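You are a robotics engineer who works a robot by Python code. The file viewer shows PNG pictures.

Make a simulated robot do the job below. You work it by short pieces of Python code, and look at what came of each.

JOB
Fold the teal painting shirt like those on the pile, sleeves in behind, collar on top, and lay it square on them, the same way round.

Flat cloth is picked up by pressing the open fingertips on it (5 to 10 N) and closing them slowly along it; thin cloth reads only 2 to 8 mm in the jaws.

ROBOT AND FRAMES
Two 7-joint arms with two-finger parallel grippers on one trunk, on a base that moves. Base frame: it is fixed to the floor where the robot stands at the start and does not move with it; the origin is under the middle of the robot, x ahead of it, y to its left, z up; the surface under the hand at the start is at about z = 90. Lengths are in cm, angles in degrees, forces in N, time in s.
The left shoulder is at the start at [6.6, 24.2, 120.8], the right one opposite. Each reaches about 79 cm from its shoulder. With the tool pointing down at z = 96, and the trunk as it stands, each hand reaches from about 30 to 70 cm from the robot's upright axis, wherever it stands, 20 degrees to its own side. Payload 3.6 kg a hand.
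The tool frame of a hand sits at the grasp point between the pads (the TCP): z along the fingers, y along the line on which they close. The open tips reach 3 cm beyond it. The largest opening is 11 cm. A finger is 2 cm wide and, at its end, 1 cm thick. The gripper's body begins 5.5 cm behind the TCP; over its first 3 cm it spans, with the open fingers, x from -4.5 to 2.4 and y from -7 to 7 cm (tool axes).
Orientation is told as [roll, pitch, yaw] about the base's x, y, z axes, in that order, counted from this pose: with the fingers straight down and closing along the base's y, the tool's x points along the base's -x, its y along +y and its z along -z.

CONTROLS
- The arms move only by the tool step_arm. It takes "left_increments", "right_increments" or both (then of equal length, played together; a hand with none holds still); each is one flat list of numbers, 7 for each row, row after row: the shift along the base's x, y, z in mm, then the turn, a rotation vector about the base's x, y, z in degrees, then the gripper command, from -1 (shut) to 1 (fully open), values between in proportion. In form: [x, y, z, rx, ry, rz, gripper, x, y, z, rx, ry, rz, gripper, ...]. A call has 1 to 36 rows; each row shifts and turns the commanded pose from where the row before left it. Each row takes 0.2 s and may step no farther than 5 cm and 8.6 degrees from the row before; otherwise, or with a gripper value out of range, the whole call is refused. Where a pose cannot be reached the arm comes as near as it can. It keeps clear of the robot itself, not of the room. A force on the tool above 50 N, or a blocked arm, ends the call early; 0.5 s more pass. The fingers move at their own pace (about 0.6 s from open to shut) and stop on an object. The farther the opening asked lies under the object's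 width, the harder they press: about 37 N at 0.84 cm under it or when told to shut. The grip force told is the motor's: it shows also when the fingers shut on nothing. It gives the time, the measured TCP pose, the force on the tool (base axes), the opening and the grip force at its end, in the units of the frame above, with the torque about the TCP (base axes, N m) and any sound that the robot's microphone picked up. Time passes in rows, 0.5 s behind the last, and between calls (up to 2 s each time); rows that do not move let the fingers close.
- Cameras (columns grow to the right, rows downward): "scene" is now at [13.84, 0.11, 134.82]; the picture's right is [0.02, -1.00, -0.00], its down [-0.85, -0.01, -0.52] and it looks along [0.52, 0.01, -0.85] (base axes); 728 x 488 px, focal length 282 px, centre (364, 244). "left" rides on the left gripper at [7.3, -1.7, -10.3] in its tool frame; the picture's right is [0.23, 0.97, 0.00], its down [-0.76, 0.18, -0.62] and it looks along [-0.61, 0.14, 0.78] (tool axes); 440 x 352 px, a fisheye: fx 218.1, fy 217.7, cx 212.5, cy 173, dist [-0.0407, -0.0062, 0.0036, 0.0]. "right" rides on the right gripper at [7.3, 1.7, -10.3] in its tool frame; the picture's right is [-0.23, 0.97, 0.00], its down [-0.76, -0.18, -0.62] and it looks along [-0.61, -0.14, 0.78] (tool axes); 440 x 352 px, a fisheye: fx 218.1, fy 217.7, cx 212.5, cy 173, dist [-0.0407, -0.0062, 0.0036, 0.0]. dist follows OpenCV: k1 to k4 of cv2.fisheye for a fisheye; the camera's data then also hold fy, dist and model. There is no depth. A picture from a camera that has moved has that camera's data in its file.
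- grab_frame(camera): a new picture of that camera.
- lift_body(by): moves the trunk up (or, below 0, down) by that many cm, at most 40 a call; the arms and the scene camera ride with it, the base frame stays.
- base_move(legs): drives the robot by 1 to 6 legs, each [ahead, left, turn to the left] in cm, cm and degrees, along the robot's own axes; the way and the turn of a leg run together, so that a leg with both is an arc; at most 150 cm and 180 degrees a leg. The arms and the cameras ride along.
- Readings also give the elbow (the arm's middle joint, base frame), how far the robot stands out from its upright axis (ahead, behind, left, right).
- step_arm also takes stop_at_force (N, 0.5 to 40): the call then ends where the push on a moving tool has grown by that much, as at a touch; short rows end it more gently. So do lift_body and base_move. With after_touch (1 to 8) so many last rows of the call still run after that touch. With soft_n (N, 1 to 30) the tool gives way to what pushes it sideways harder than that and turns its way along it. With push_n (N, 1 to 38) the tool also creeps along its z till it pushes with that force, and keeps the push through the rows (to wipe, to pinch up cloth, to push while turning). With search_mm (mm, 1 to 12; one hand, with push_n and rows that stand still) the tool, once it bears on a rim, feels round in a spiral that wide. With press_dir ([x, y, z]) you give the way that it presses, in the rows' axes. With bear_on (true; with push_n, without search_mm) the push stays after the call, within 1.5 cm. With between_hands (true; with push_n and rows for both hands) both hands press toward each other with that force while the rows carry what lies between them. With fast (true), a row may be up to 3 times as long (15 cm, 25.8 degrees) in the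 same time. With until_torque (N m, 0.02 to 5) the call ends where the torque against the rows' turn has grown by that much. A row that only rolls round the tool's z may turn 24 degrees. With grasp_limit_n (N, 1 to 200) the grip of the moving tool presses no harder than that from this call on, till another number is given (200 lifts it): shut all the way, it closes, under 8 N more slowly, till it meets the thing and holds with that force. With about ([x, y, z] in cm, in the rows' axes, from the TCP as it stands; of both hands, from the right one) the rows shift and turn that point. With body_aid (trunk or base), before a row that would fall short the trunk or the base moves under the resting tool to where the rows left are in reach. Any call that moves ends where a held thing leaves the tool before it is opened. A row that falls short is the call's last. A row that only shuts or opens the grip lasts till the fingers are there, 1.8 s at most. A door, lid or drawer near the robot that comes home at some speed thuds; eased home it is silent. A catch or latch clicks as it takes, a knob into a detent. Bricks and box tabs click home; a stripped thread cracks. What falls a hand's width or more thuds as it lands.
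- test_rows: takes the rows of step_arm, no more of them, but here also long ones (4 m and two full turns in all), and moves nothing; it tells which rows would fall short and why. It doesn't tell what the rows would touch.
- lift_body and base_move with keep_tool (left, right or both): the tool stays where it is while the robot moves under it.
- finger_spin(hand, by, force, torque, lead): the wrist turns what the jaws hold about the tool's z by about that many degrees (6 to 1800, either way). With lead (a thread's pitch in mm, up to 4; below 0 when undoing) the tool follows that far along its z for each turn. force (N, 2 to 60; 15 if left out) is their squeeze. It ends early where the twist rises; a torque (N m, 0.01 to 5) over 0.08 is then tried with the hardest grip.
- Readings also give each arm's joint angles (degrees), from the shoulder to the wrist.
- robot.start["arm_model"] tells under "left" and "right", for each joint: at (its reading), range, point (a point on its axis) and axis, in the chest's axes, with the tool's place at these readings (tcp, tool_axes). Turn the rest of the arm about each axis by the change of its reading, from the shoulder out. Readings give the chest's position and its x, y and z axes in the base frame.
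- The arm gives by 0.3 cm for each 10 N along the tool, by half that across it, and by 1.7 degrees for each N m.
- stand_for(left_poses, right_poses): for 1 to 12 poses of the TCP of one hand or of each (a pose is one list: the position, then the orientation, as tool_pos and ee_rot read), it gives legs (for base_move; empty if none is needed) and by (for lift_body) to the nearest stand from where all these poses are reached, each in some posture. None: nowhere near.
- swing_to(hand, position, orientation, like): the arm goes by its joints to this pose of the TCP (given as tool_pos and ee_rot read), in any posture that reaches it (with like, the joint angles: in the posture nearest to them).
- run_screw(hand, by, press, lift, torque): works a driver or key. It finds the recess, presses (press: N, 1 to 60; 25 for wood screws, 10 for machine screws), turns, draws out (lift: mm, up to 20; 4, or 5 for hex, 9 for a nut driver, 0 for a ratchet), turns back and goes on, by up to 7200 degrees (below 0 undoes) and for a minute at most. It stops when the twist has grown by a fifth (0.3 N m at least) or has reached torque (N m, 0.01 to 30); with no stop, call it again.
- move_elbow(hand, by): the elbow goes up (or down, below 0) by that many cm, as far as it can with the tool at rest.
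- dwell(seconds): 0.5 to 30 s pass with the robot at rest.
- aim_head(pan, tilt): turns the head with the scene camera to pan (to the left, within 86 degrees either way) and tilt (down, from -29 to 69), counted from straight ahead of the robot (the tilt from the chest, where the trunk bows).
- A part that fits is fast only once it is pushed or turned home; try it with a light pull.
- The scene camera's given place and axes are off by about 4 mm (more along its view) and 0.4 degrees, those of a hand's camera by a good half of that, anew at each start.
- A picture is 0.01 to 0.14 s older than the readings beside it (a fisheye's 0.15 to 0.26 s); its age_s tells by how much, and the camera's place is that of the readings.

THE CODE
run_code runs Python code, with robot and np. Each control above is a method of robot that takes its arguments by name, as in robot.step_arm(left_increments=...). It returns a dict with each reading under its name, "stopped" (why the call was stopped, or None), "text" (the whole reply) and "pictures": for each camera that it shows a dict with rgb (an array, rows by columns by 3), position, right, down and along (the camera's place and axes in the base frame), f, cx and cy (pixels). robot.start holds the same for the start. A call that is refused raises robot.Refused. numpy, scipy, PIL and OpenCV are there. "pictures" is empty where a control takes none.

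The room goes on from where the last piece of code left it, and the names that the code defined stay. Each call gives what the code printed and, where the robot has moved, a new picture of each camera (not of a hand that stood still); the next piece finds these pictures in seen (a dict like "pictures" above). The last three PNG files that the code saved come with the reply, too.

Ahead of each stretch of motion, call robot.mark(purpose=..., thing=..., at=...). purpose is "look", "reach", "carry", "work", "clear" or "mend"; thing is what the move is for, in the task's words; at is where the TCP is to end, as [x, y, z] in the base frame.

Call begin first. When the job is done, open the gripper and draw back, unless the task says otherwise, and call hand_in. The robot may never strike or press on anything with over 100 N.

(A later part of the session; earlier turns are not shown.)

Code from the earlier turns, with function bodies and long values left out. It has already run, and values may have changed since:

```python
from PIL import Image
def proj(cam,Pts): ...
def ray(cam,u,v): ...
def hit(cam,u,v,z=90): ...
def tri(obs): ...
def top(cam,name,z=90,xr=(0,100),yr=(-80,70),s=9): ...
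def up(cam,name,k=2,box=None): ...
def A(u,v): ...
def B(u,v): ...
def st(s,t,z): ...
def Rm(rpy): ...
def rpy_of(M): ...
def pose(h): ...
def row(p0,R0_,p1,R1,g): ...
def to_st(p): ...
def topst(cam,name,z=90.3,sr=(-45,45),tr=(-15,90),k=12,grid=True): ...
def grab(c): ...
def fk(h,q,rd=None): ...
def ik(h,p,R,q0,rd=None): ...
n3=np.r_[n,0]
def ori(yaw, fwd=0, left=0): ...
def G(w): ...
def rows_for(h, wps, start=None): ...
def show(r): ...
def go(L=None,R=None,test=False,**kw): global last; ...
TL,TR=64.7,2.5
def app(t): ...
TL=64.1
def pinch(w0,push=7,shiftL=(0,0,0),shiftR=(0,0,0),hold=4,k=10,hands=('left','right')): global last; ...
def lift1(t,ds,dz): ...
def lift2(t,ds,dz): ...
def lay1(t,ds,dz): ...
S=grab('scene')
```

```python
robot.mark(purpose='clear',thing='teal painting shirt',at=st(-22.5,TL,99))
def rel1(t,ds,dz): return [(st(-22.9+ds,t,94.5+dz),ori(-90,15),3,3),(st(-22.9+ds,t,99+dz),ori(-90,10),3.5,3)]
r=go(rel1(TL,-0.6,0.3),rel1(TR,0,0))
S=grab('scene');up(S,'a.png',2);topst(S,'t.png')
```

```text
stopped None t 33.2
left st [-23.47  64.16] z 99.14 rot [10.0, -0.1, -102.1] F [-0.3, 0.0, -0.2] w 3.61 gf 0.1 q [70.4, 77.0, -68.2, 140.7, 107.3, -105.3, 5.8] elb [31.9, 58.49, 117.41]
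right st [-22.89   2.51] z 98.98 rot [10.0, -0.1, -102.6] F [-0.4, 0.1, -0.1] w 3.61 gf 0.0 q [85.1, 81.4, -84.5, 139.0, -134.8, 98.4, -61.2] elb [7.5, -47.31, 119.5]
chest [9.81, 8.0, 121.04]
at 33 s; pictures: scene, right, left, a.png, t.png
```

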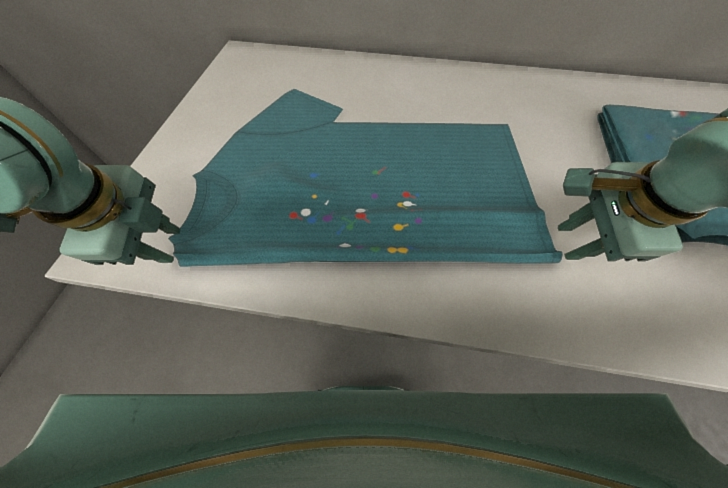

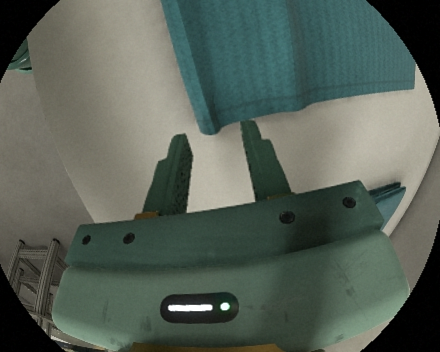

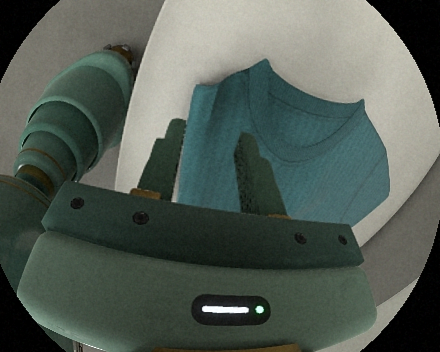

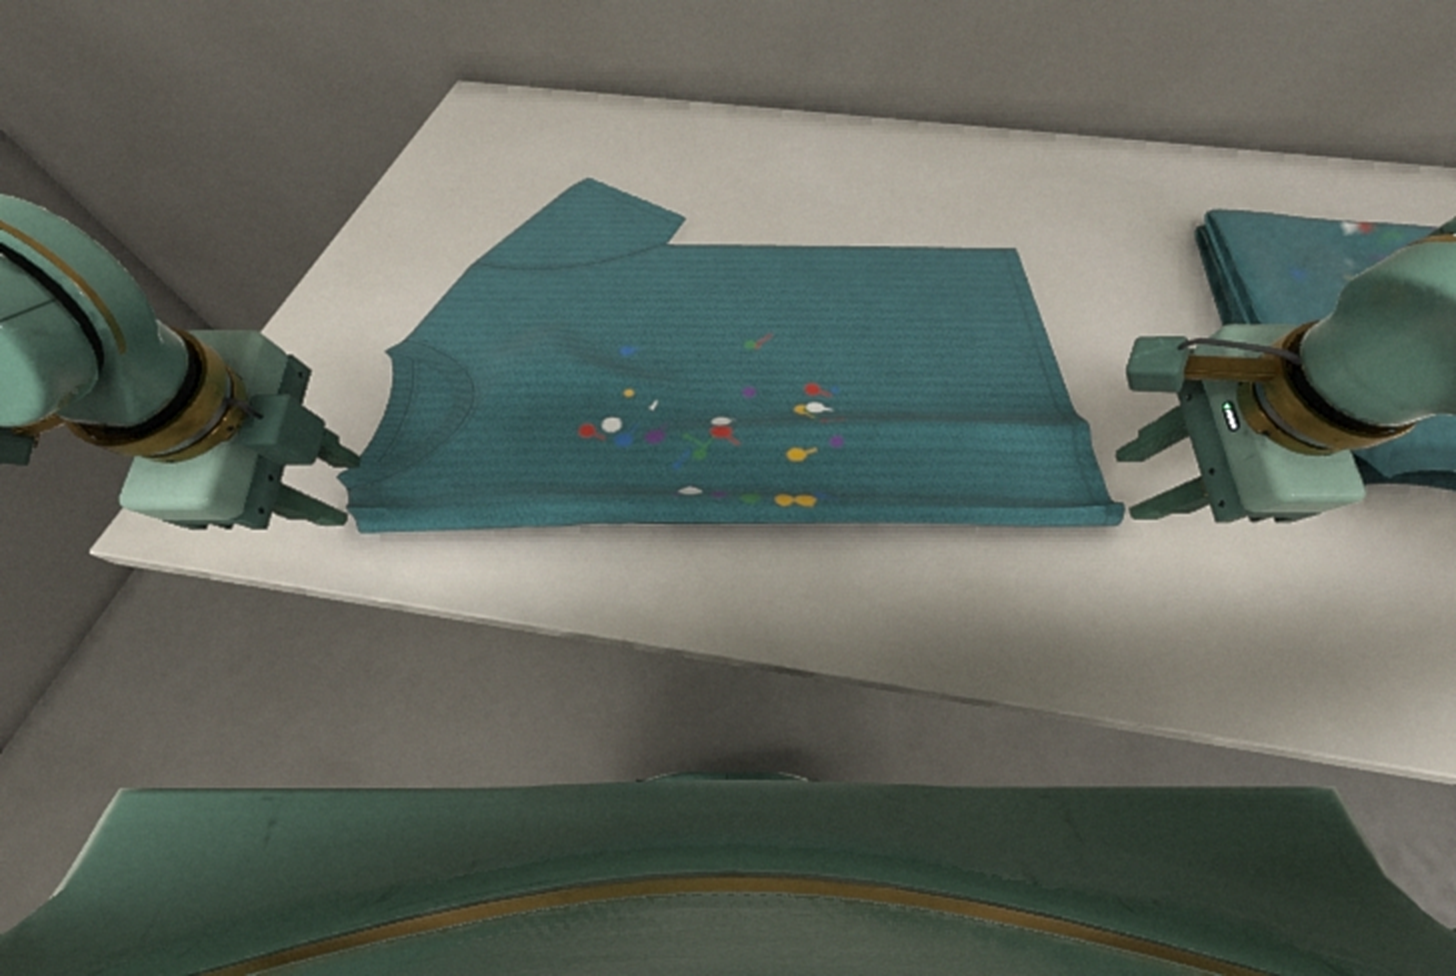

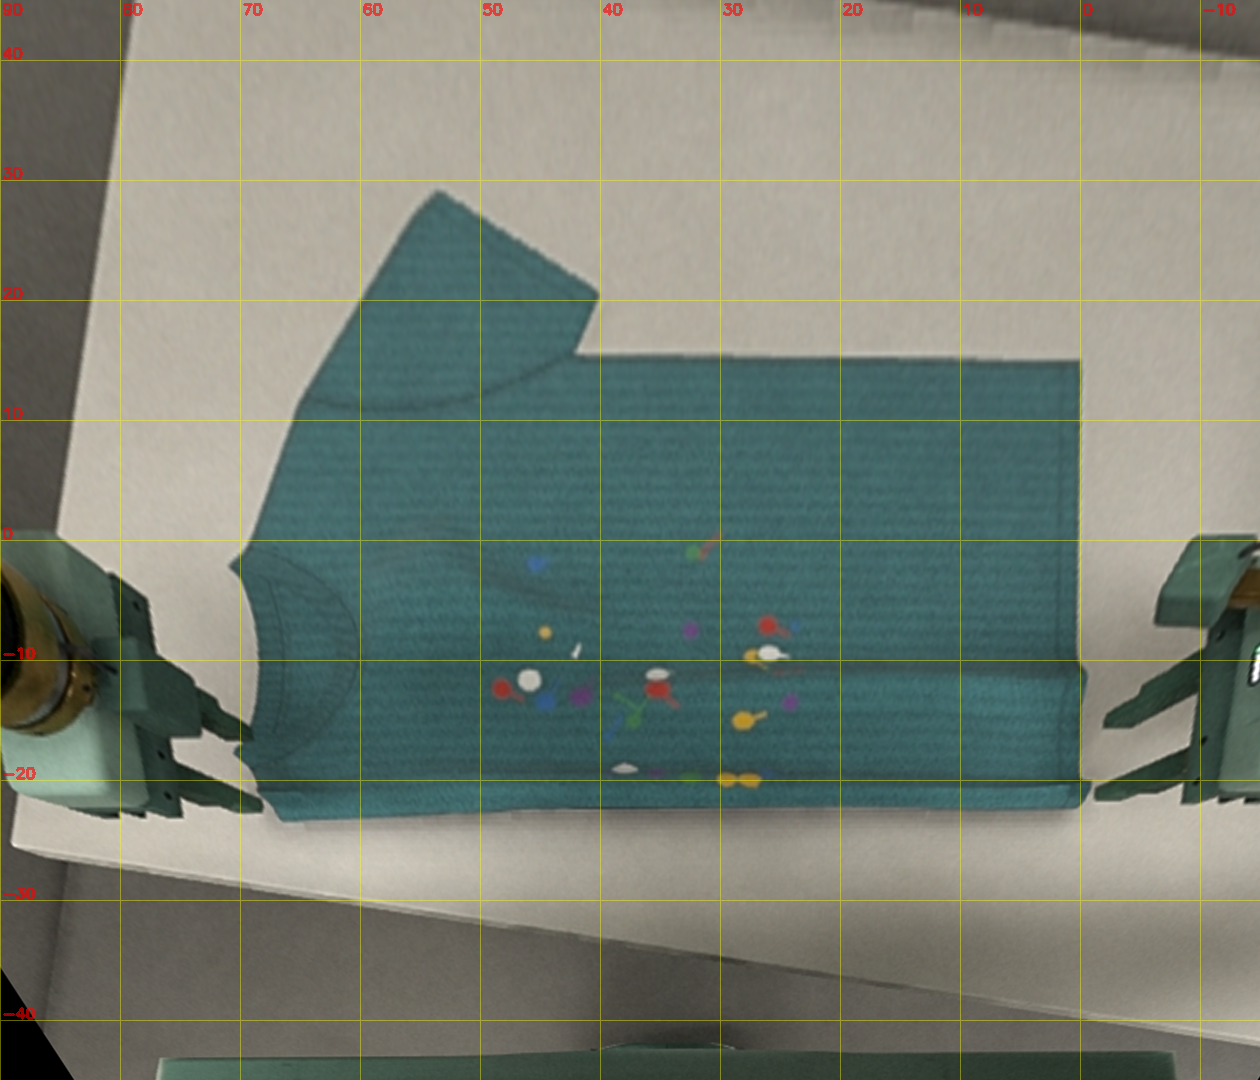

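```python
robot.mark(purpose='reach',thing='teal painting shirt',at=st(3.4,TL,93))
def app2(t,s): return [(st(s-3,t,98),ori(-90),5,8),(st(s,t,94.6),ori(-90),5,3)]
r=go(app2(TL,3.3),app2(TR,4.2))
Lc=grab('left');Rc=grab('right');Sc=grab('scene')
topst(Lc,'a.png',z=90.5,sr=(-30,20),tr=(50,80),k=20)
topst(Rc,'b.png',z=90.4,sr=(-30,20),tr=(-10,20),k=20)
```

```text
stopped None t 36.5
left st [ 3.28 64.12] z 94.75 rot [-0.2, -0.1, -102.6] F [-0.1, -0.2, 0.3] w 5.02 gf 0.0 q [79.8, 30.5, -66.6, 55.8, 107.2, -113.9, -31.2] elb [46.29, 38.7, 113.41]
right st [4.2 2.4] z 94.58 rot [-0.1, 0.3, -102.3] F [-0.2, 0.3, -0.2] w 5.02 gf 0.1 q [90.1, 32.7, -90.1, 51.1, -122.6, 99.8, -102.0] elb [30.6, -35.89, 117.3]
chest [9.85, 8.0, 121.02]
at 37 s; pictures: scene, right, left, a.png, b.png
```

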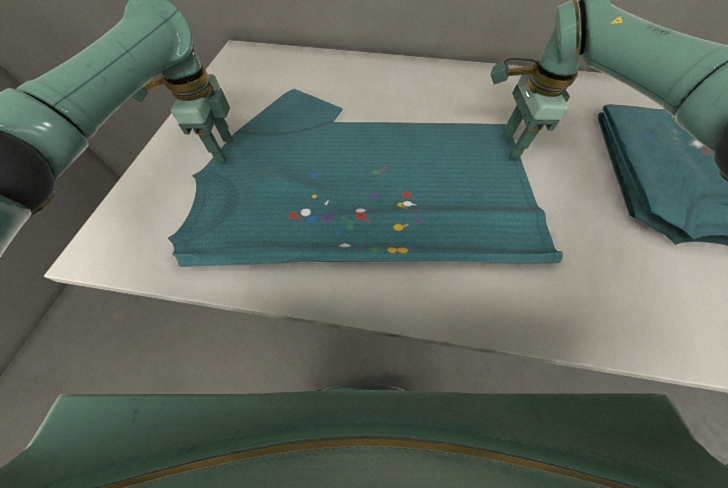

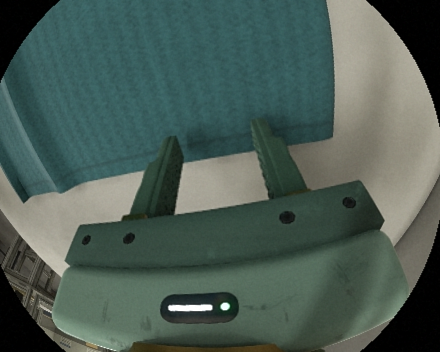

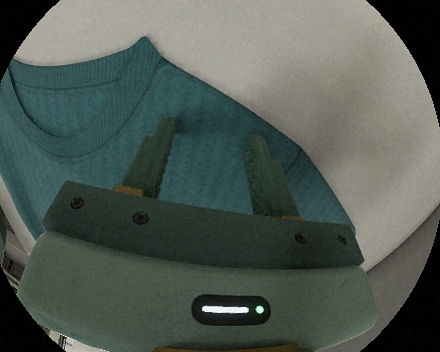

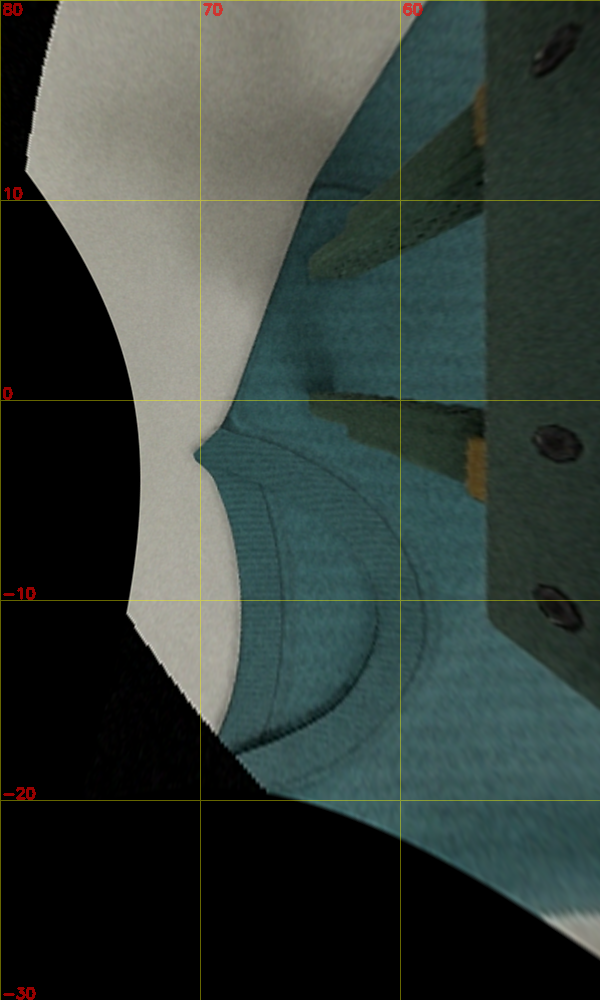

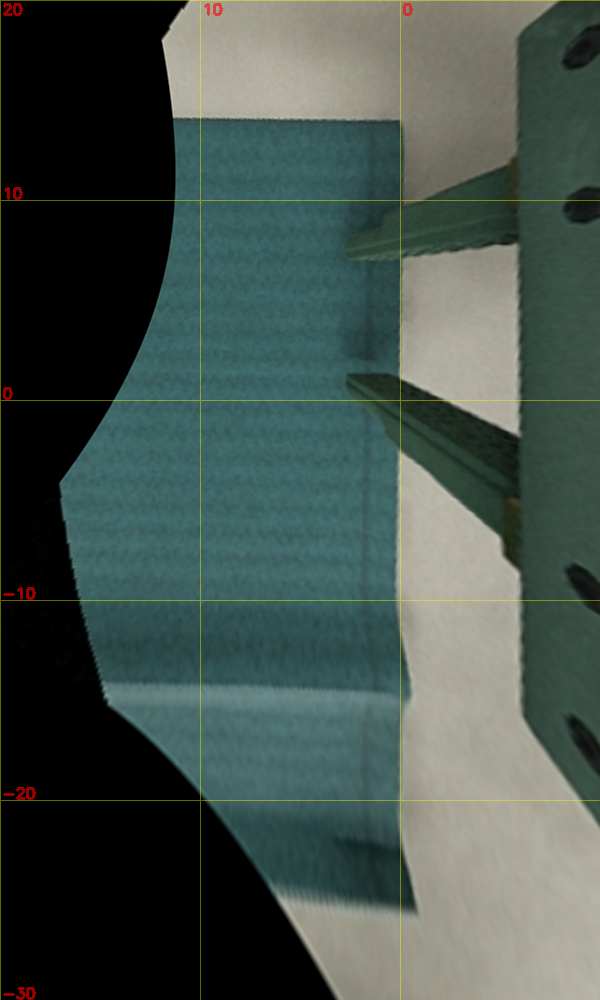

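```python
r=go([(st(3.2,TL,93.6),ori(-90),5,2)],[(st(3.7,TR,93.4),ori(-90),5,2)])
r=pinch(5,shiftL=-2.0*n3,shiftR=-2.0*n3,hold=3)
S=grab('scene');topst(S,'t.png')
```

```text
stopped None t 37.2
left st [ 3.17 64.  ] z 93.56 rot [-0.3, -0.1, -102.6] F [-0.5, -0.2, 0.6] w 5.02 gf 0.1 q [78.6, 30.2, -66.6, 55.5, 105.9, -112.3, -32.2] elb [46.19, 38.59, 112.8]
right st [3.75 2.59] z 93.42 rot [-0.2, -0.2, -102.3] F [-0.3, 0.4, 0.1] w 5.02 gf 0.0 q [88.8, 33.3, -90.2, 53.0, -123.0, 98.6, -100.1] elb [30.29, -36.2, 116.68]
chest [9.86, 8.01, 121.01]
stopped None t 40.4
left st [ 1.22 63.99] z 93.34 rot [0.0, -0.1, -102.3] F [1.6, -1.1, 6.9] w 0.42 gf 6.3 q [76.7, 34.5, -66.9, 64.3, 107.0, -112.6, -27.3] elb [45.28, 40.9, 112.19]
right st [1.72 2.51] z 92.84 rot [0.3, 0.1, -102.5] F [2.3, 0.5, 7.0] w 0.49 gf 4.1 q [87.7, 38.1, -89.8, 62.2, -123.7, 97.4, -94.9] elb [28.5, -38.08, 116.41]
chest [9.78, 8.01, 121.01]
t: 40.4
left_tool_pos: [69.71, 25.25, 93.34]
left_ee_rot: [0.0, -0.1, -102.3]
left_force: [1.6, -1.1, 6.9]
left_mean force: [1.41, -0.99, 6.77]
left_ft_torque: [-0.06, 0.0, -0.01]
left_gripper_width: 0.42
left_grip_force: 6.3
left_joint angles: [76.7, 34.5, -66.9, 64.3, 107.0, -112.6, -27.3]
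left_elbow: [45.28, 40.9, 112.19]
right_tool_pos: [56.97, -34.9, 92.84]
right_ee_rot: [0.3, 0.1, -102.5]
ri
at 40 s; pictures: scene, right, left, t.png
```

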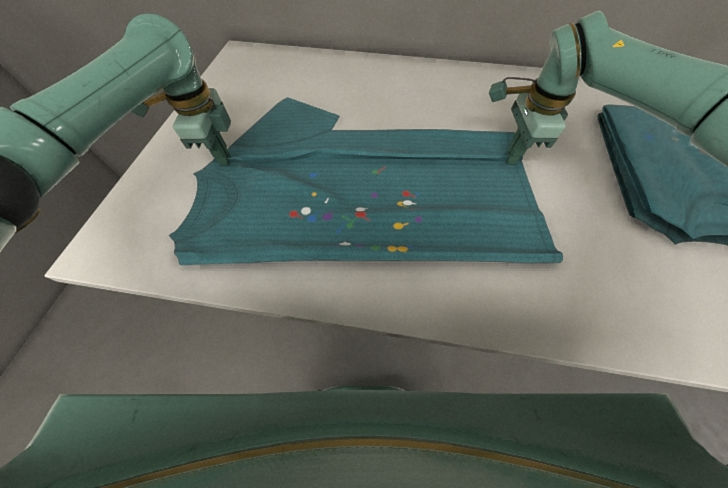

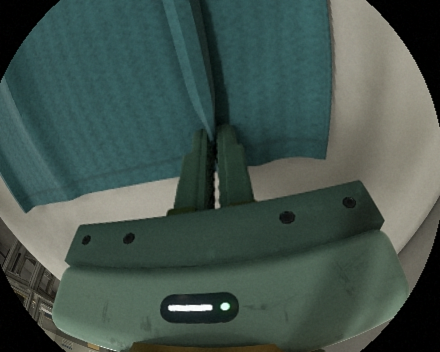

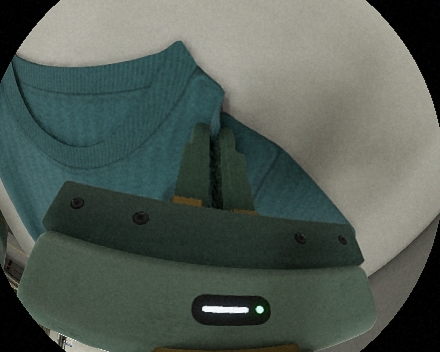

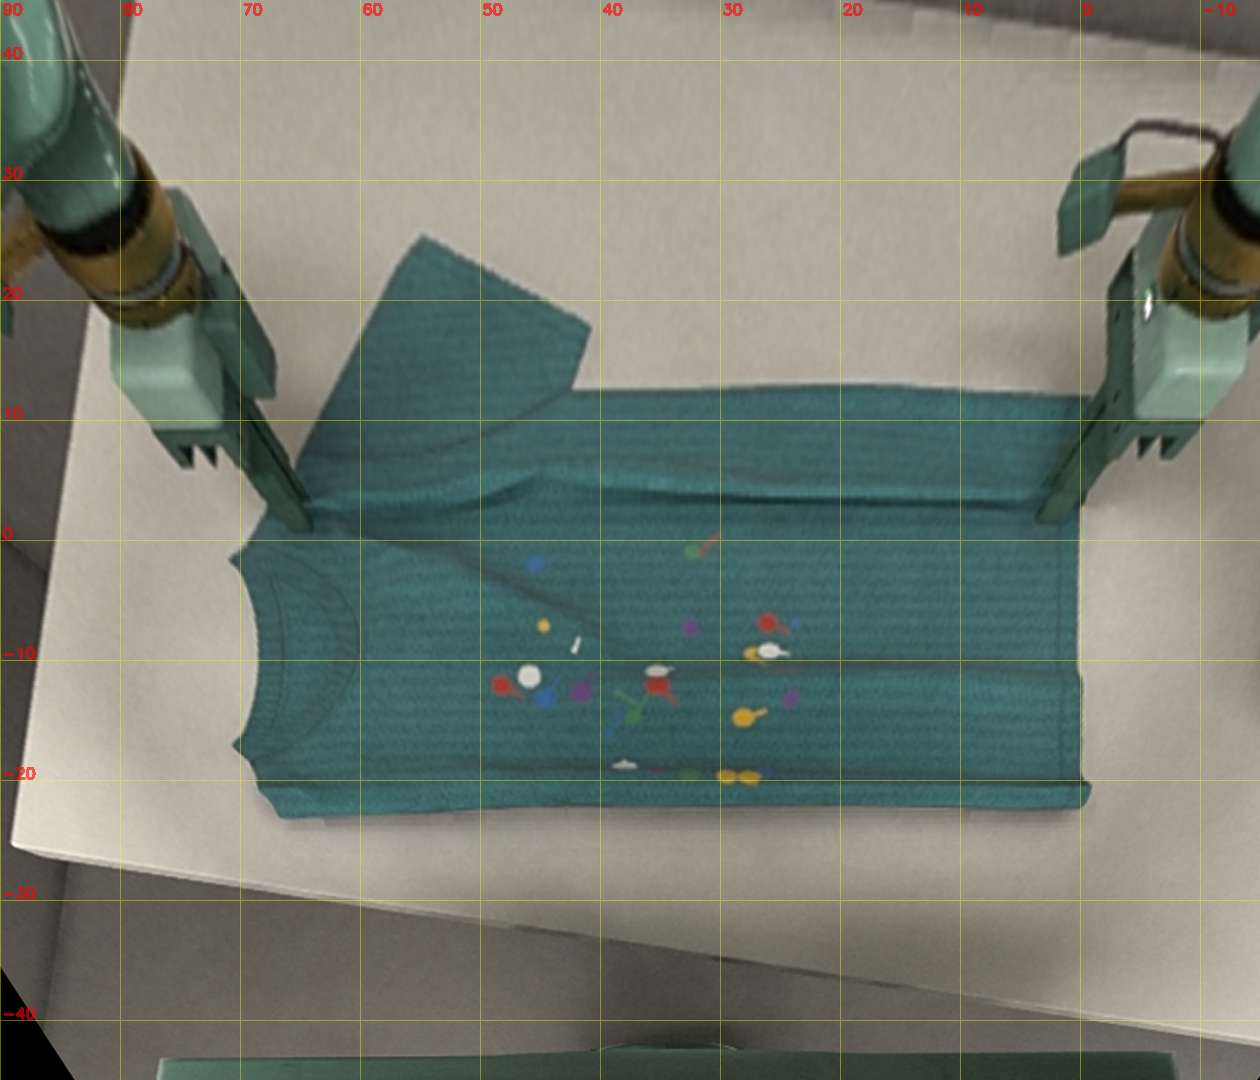

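```python
def tipw(s,t,z,yaw,fwd,w,k):
    R_=ori(yaw,fwd);return (np.array(st(s,t,z))-3*R_[:,2],R_,w,k)
robot.mark(purpose='work',thing='teal painting shirt',at=st(-21,TL,117))
def lift3(t,ds,dz): return [tipw(0.9+ds,t,91.6+dz,-90,0,0,2),tipw(-2+ds,t,96.3+dz,-90,3,0,3),tipw(-6+ds,t,102.3+dz,-90,8,0,4),tipw(-11.5+ds,t,108.3+dz,-90,13,0,4),tipw(-20+ds,t,114.3+dz,-90,18,0,6)]
go(lift3(TL+0.3,-0.4,0.3),lift3(TR-0.3,0.1,0),test=True)
r=go(lift3(TL+0.3,-0.4,0.3),lift3(TR-0.3,0.1,0))
up(grab('scene'),'a.png',2);up(grab('left'),'b.png',3);up(grab('right'),'c.png',3)
```

```text
every row is in reach
stopped None t 44.8
left st [-21.42  64.36] z 117.09 rot [18.1, 0.1, -102.3] F [-0.4, -0.9, -0.7] w 0.42 gf 5.3 q [106.6, 72.8, -66.3, 134.0, 145.1, -128.9, 17.7] elb [34.09, 57.21, 123.8]
right st [-20.85   2.18] z 116.75 rot [17.5, -0.2, -102.6] F [0.0, 0.7, -0.6] w 0.34 gf 37.1 q [116.1, 77.2, -78.1, 132.3, -124.3, 124.1, -77.0] elb [9.2, -47.11, 124.49]
chest [9.84, 7.99, 120.99]
at 46 s; pictures: scene, right, left, a.png, b.png, c.png
```

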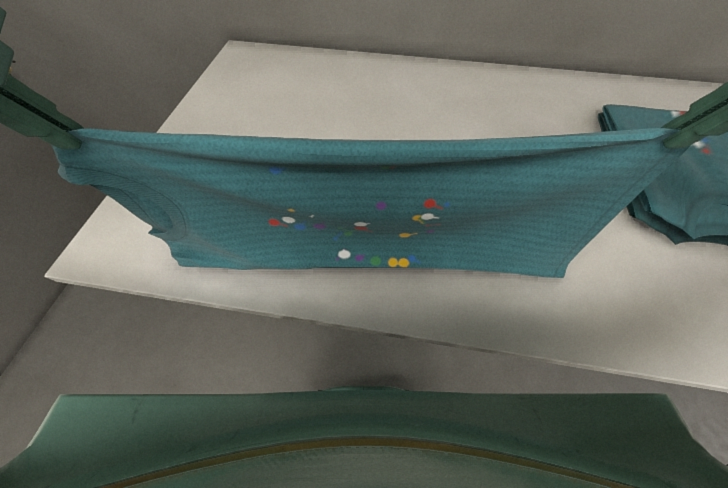

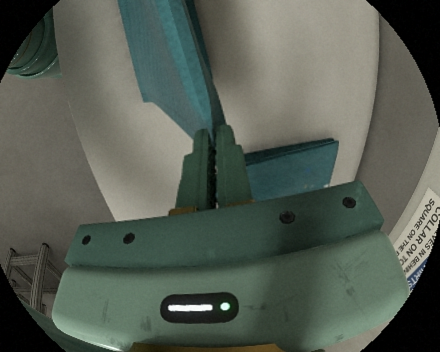

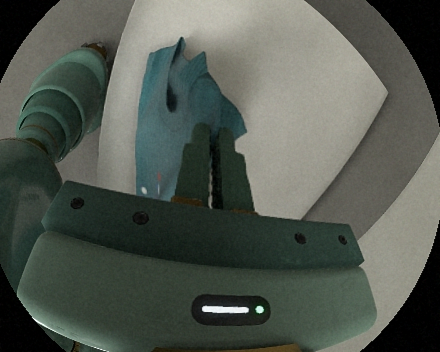

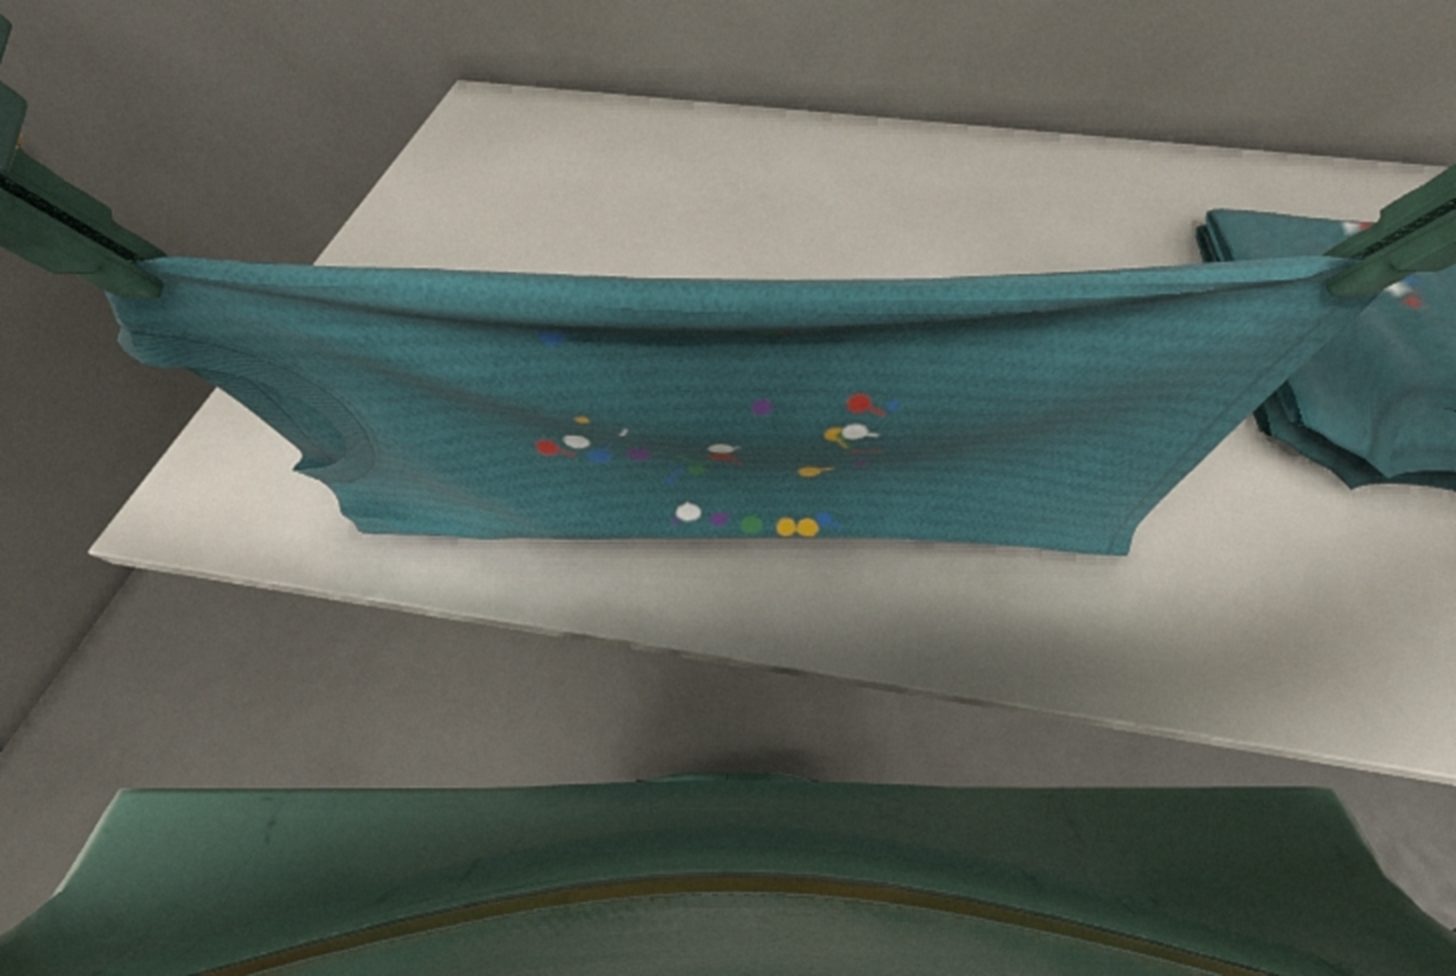

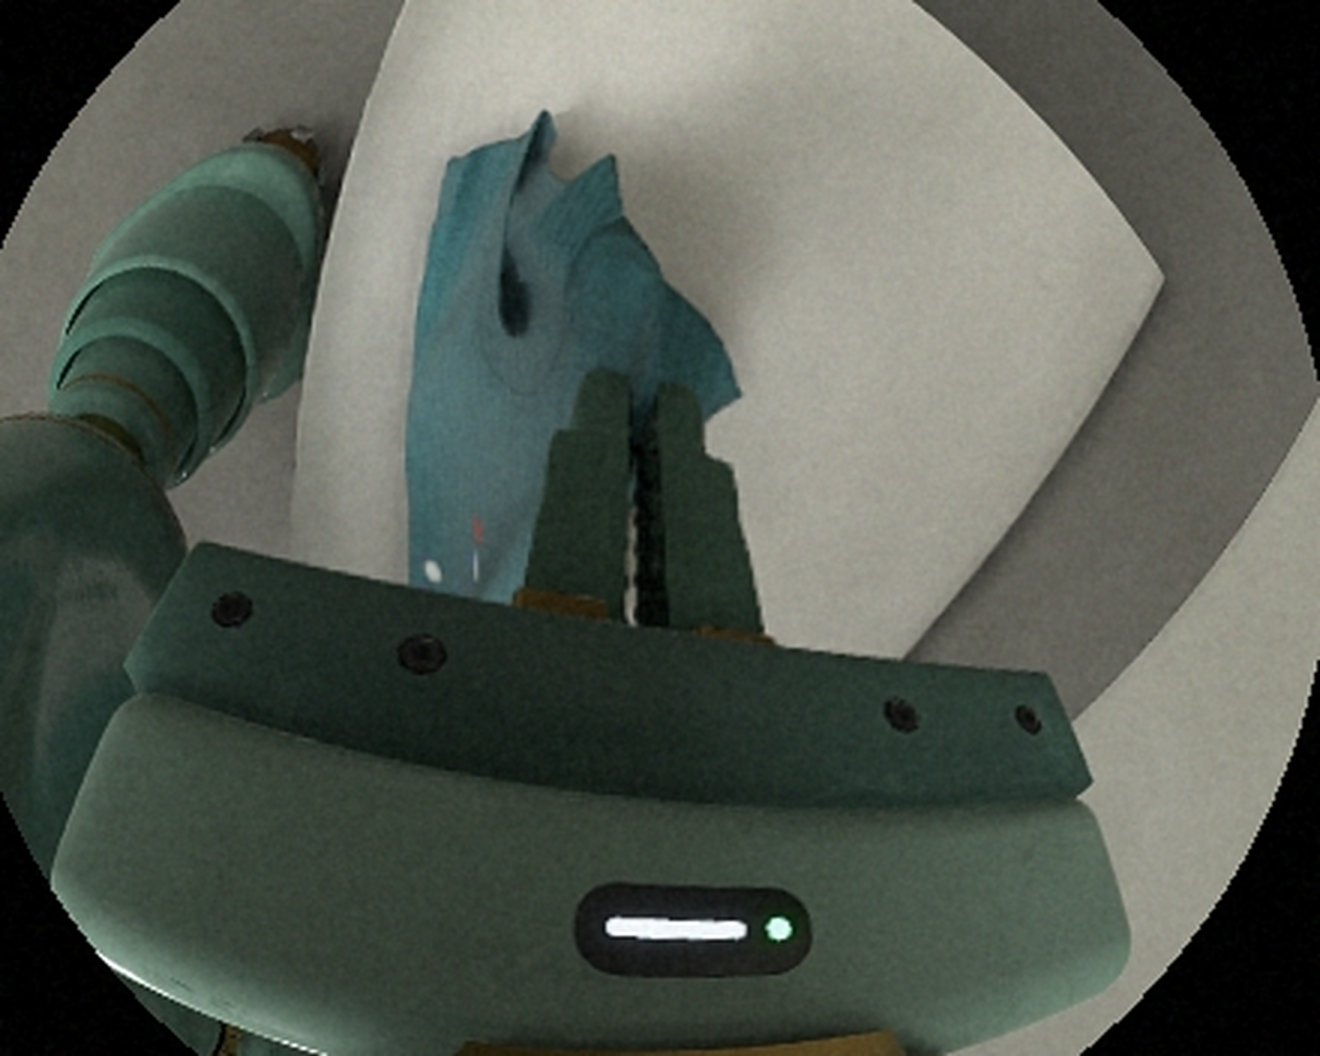

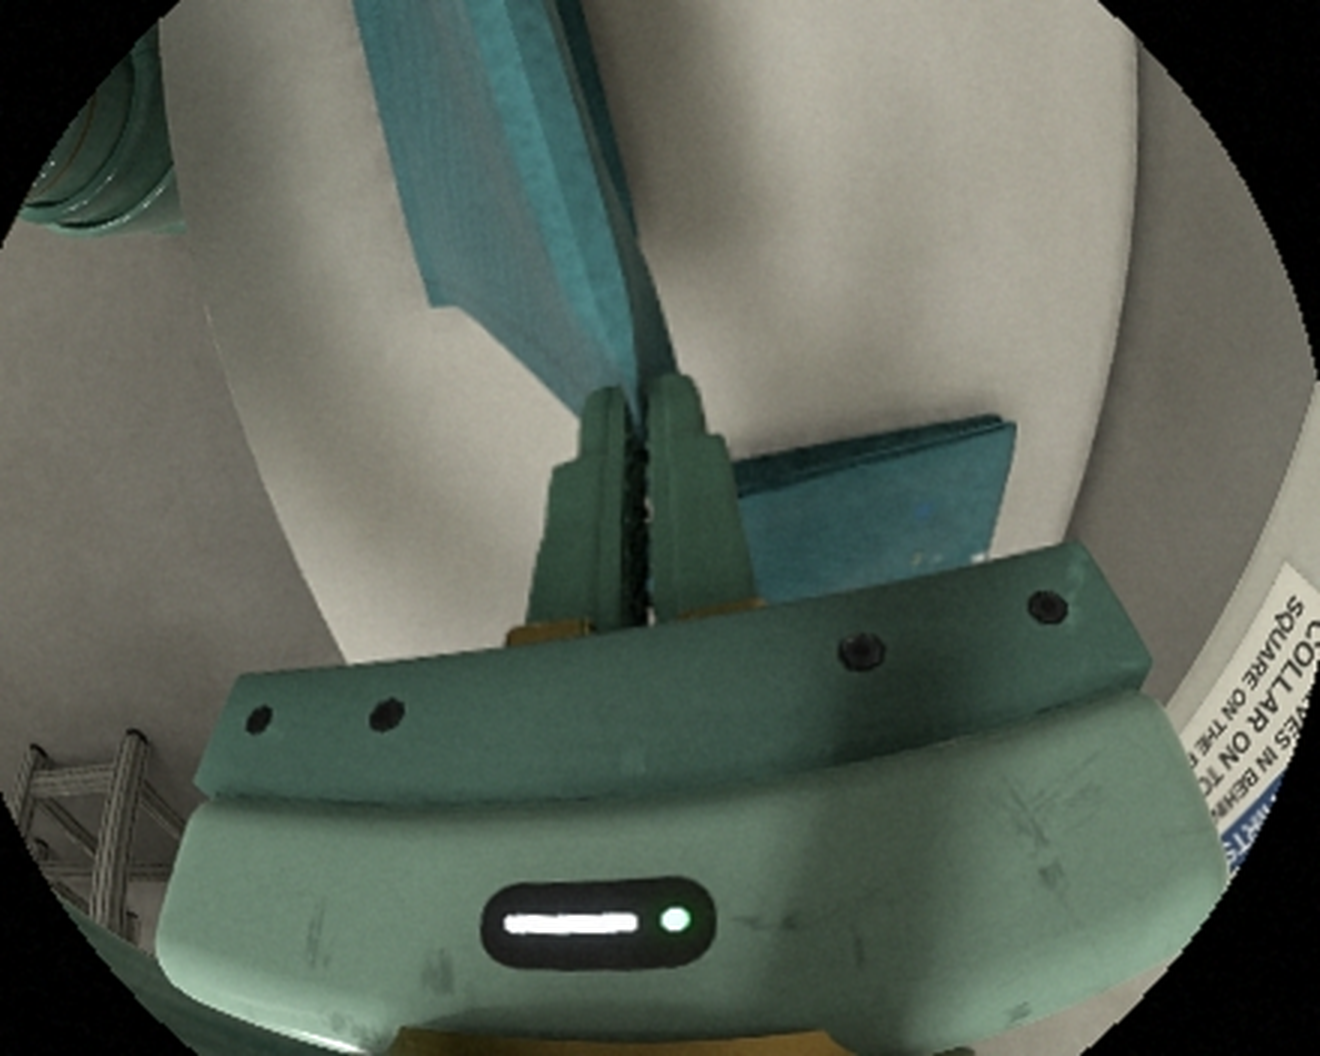

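```python
Lc=grab('left');Rc=grab('right');Sc=grab('scene')
for z in (90.4,92,95): print(z,'tip',to_st(hit(Lc,741/3,395/3,z)),to_st(hit(Lc,700/3,315/3,z)),to_st(hit(Lc,665/3,280/3,z)),'cornerL',to_st(hit(Lc,448/3,160/3,z)),'hem',to_st(hit(Rc,433/3,307/3,z)),to_st(hit(Rc,460/3,305/3,z)),'flap',to_st(hit(Rc,587/3,0,z)),to_st(hit(Rc,638/3,240/3,z)))
for o in ([(Lc,448/3,160/3),(Sc,360/2,532/2)],[(Rc,433/3,307/3),(Sc,1128/2,554/2)],[(Rc,460/3,305/3),(Sc,1136/2,526/2)],[(Lc,433/3,571/3),(Sc,688/2,512/2)],[(Lc,545/3,111/3),(Sc,294/2,468/2)]):
    p_,e=tri(o);print(to_st(p_),p_[2].round(1),np.round(e,2))
def avg(c,k=8):
    cs=[grab(c) for _ in range(k)];o=dict(cs[-1]);o['rgb']=np.mean([x['rgb'] for x in cs],0).astype(np.uint8);return o
def enh(cam,name,box,k=6,gain=2.2):
    im=cam['rgb'][box[1]:box[3],box[0]:box[2]].astype(float)
    im=np.clip((im-20)*gain,0,255).astype(np.uint8)
    Image.fromarray(im).resize((im.shape[1]*k,im.shape[0]*k),Image.BICUBIC).save(name)
enh(avg('left'),'a.png',(120,25,280,210));enh(avg('right'),'b.png',(100,0,260,160))
```

```text
90.4 tip [-1.61 52.31] [-6.75 58.1 ] [-9.82 60.19] cornerL [-24.    66.17] hem [-25.39   0.44] [-23.91  -0.06] flap [-12.21  15.44] [-12.98   0.21]
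92 tip [-2.71 53.17] [-7.61 58.7 ] [-10.55  60.7 ] cornerL [-24.1   66.42] hem [-25.26   0.83] [-23.84   0.36] flap [-12.65  15.18] [-13.39   0.62]
95 tip [-4.76 54.79] [-9.24 59.83] [-11.92  61.66] cornerL [-24.29  66.88] hem [-25.01   1.57] [-23.71   1.14] flap [-13.48  14.69] [-14.15   1.37]
[-23.83  66.14] 90.8 [0.2 0.2]
[-25.31   0.56] 90.6 [0.09 0.09]
[-23.74   0.63] 92.8 [0.1 0.1]
[-22.66  37.86] 92.5 [0.2 0.2]
[-20.28  69.83] 95.7 [0.04 0.04]
at 46 s; pictures: a.png, b.png
```

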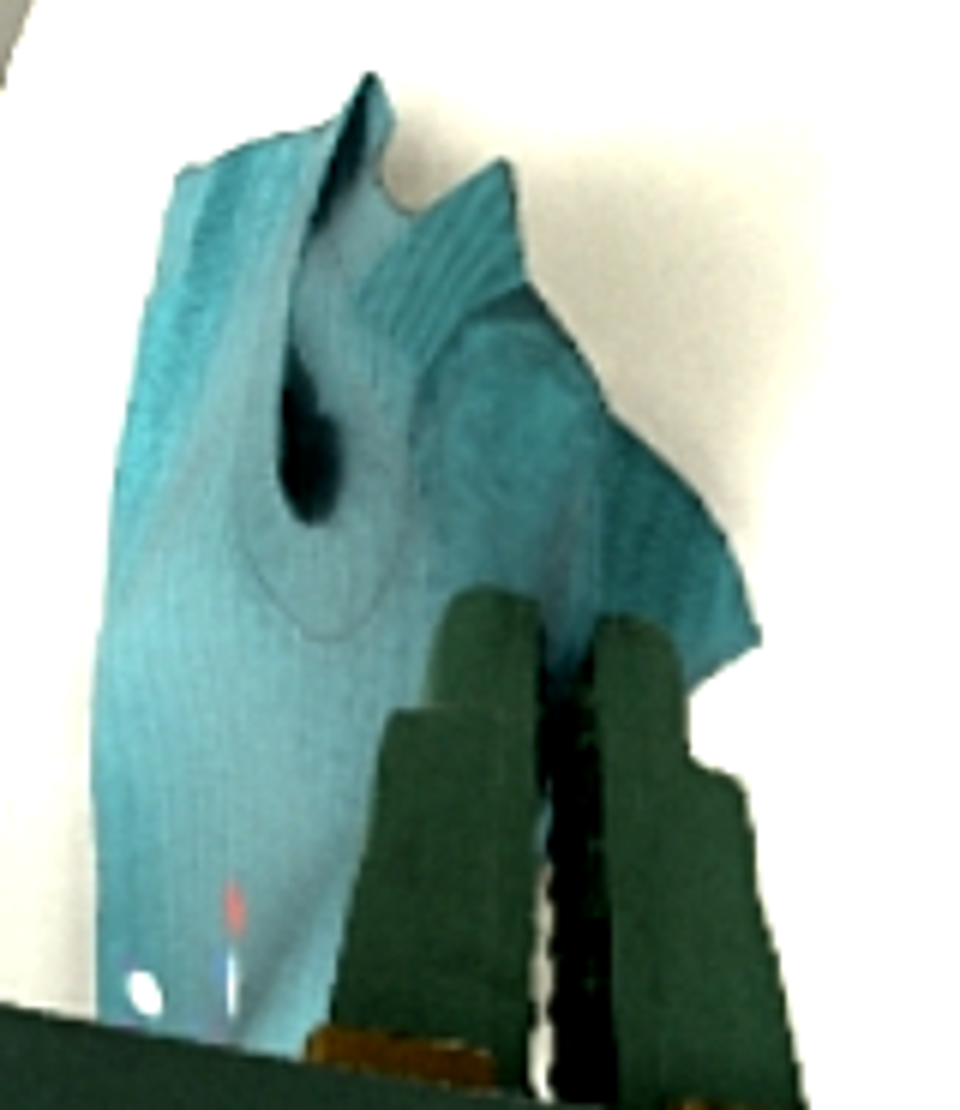

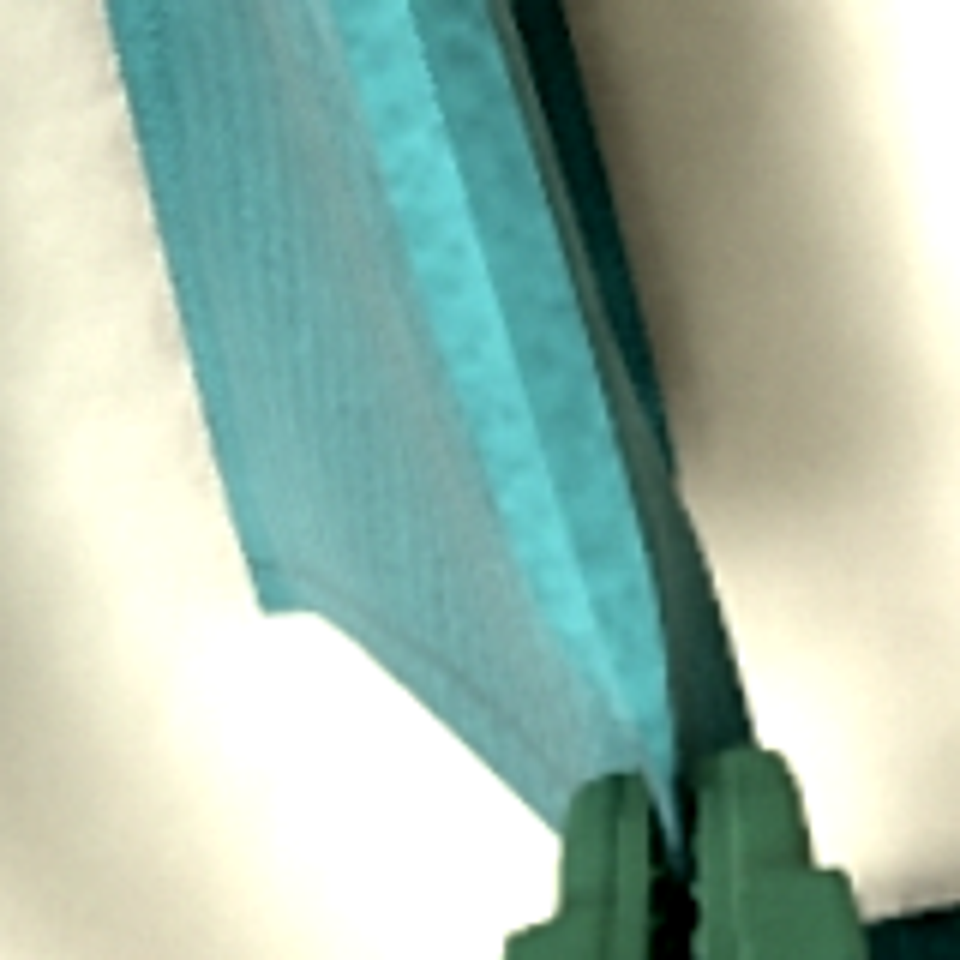

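```python
robot.mark(purpose='work',thing='teal painting shirt',at=st(1.5,TL,94.5))
def lay2(t,ds,dz,se): return [tipw(-23.3+ds,t,114.9+dz,-90,12,0,3),tipw(-21.3+ds,t,114+dz,-90,12,0,2),tipw(-3+ds,t,95.2+dz,-90,-2,0,17),tipw(se,t,91.7+dz,-90,-7,0,5)]
L_,R_=lay2(TL+0.4,-0.2,0.3,1.0),lay2(TR-0.4,0,0,1.1)
go(L_,R_,test=True)
```

```text
every row is in reach
at 46 s; pictures: scene
```

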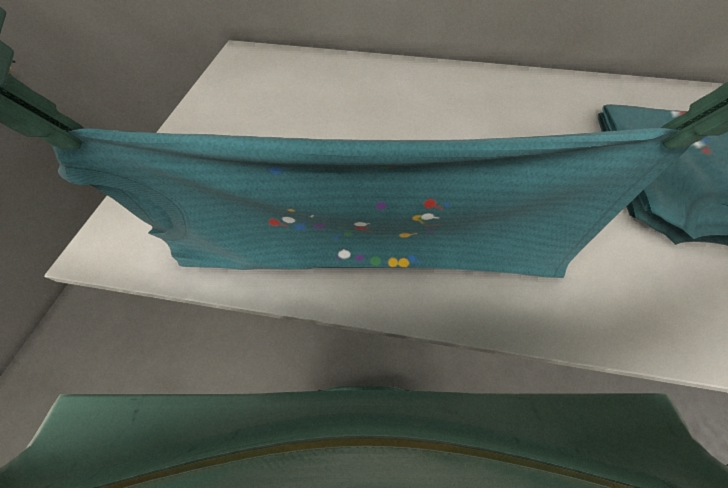

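```python
r=go(L_,R_)
S=avg('scene');up(S,'a.png',2);topst(S,'t.png',z=91,sr=(-35,15),tr=(-10,80),k=15)
```

```text
stopped None t 52.3
left st [ 1.31 64.52] z 95.09 rot [-7.4, 0.0, -102.7] F [-0.5, -0.8, 0.0] w 0.42 gf 5.6 q [81.5, 30.3, -69.3, 53.7, 116.4, -122.3, -27.4] elb [46.49, 38.51, 114.0]
right st [1.36 2.03] z 94.77 rot [-6.5, 0.2, -102.5] F [0.3, 1.1, -0.2] w 0.34 gf 37.1 q [91.1, 34.8, -92.5, 54.6, -122.2, 106.8, -103.8] elb [29.9, -36.8, 117.7]
chest [9.83, 7.99, 121.0]
at 52 s; pictures: scene, right, left, a.png, t.png
```

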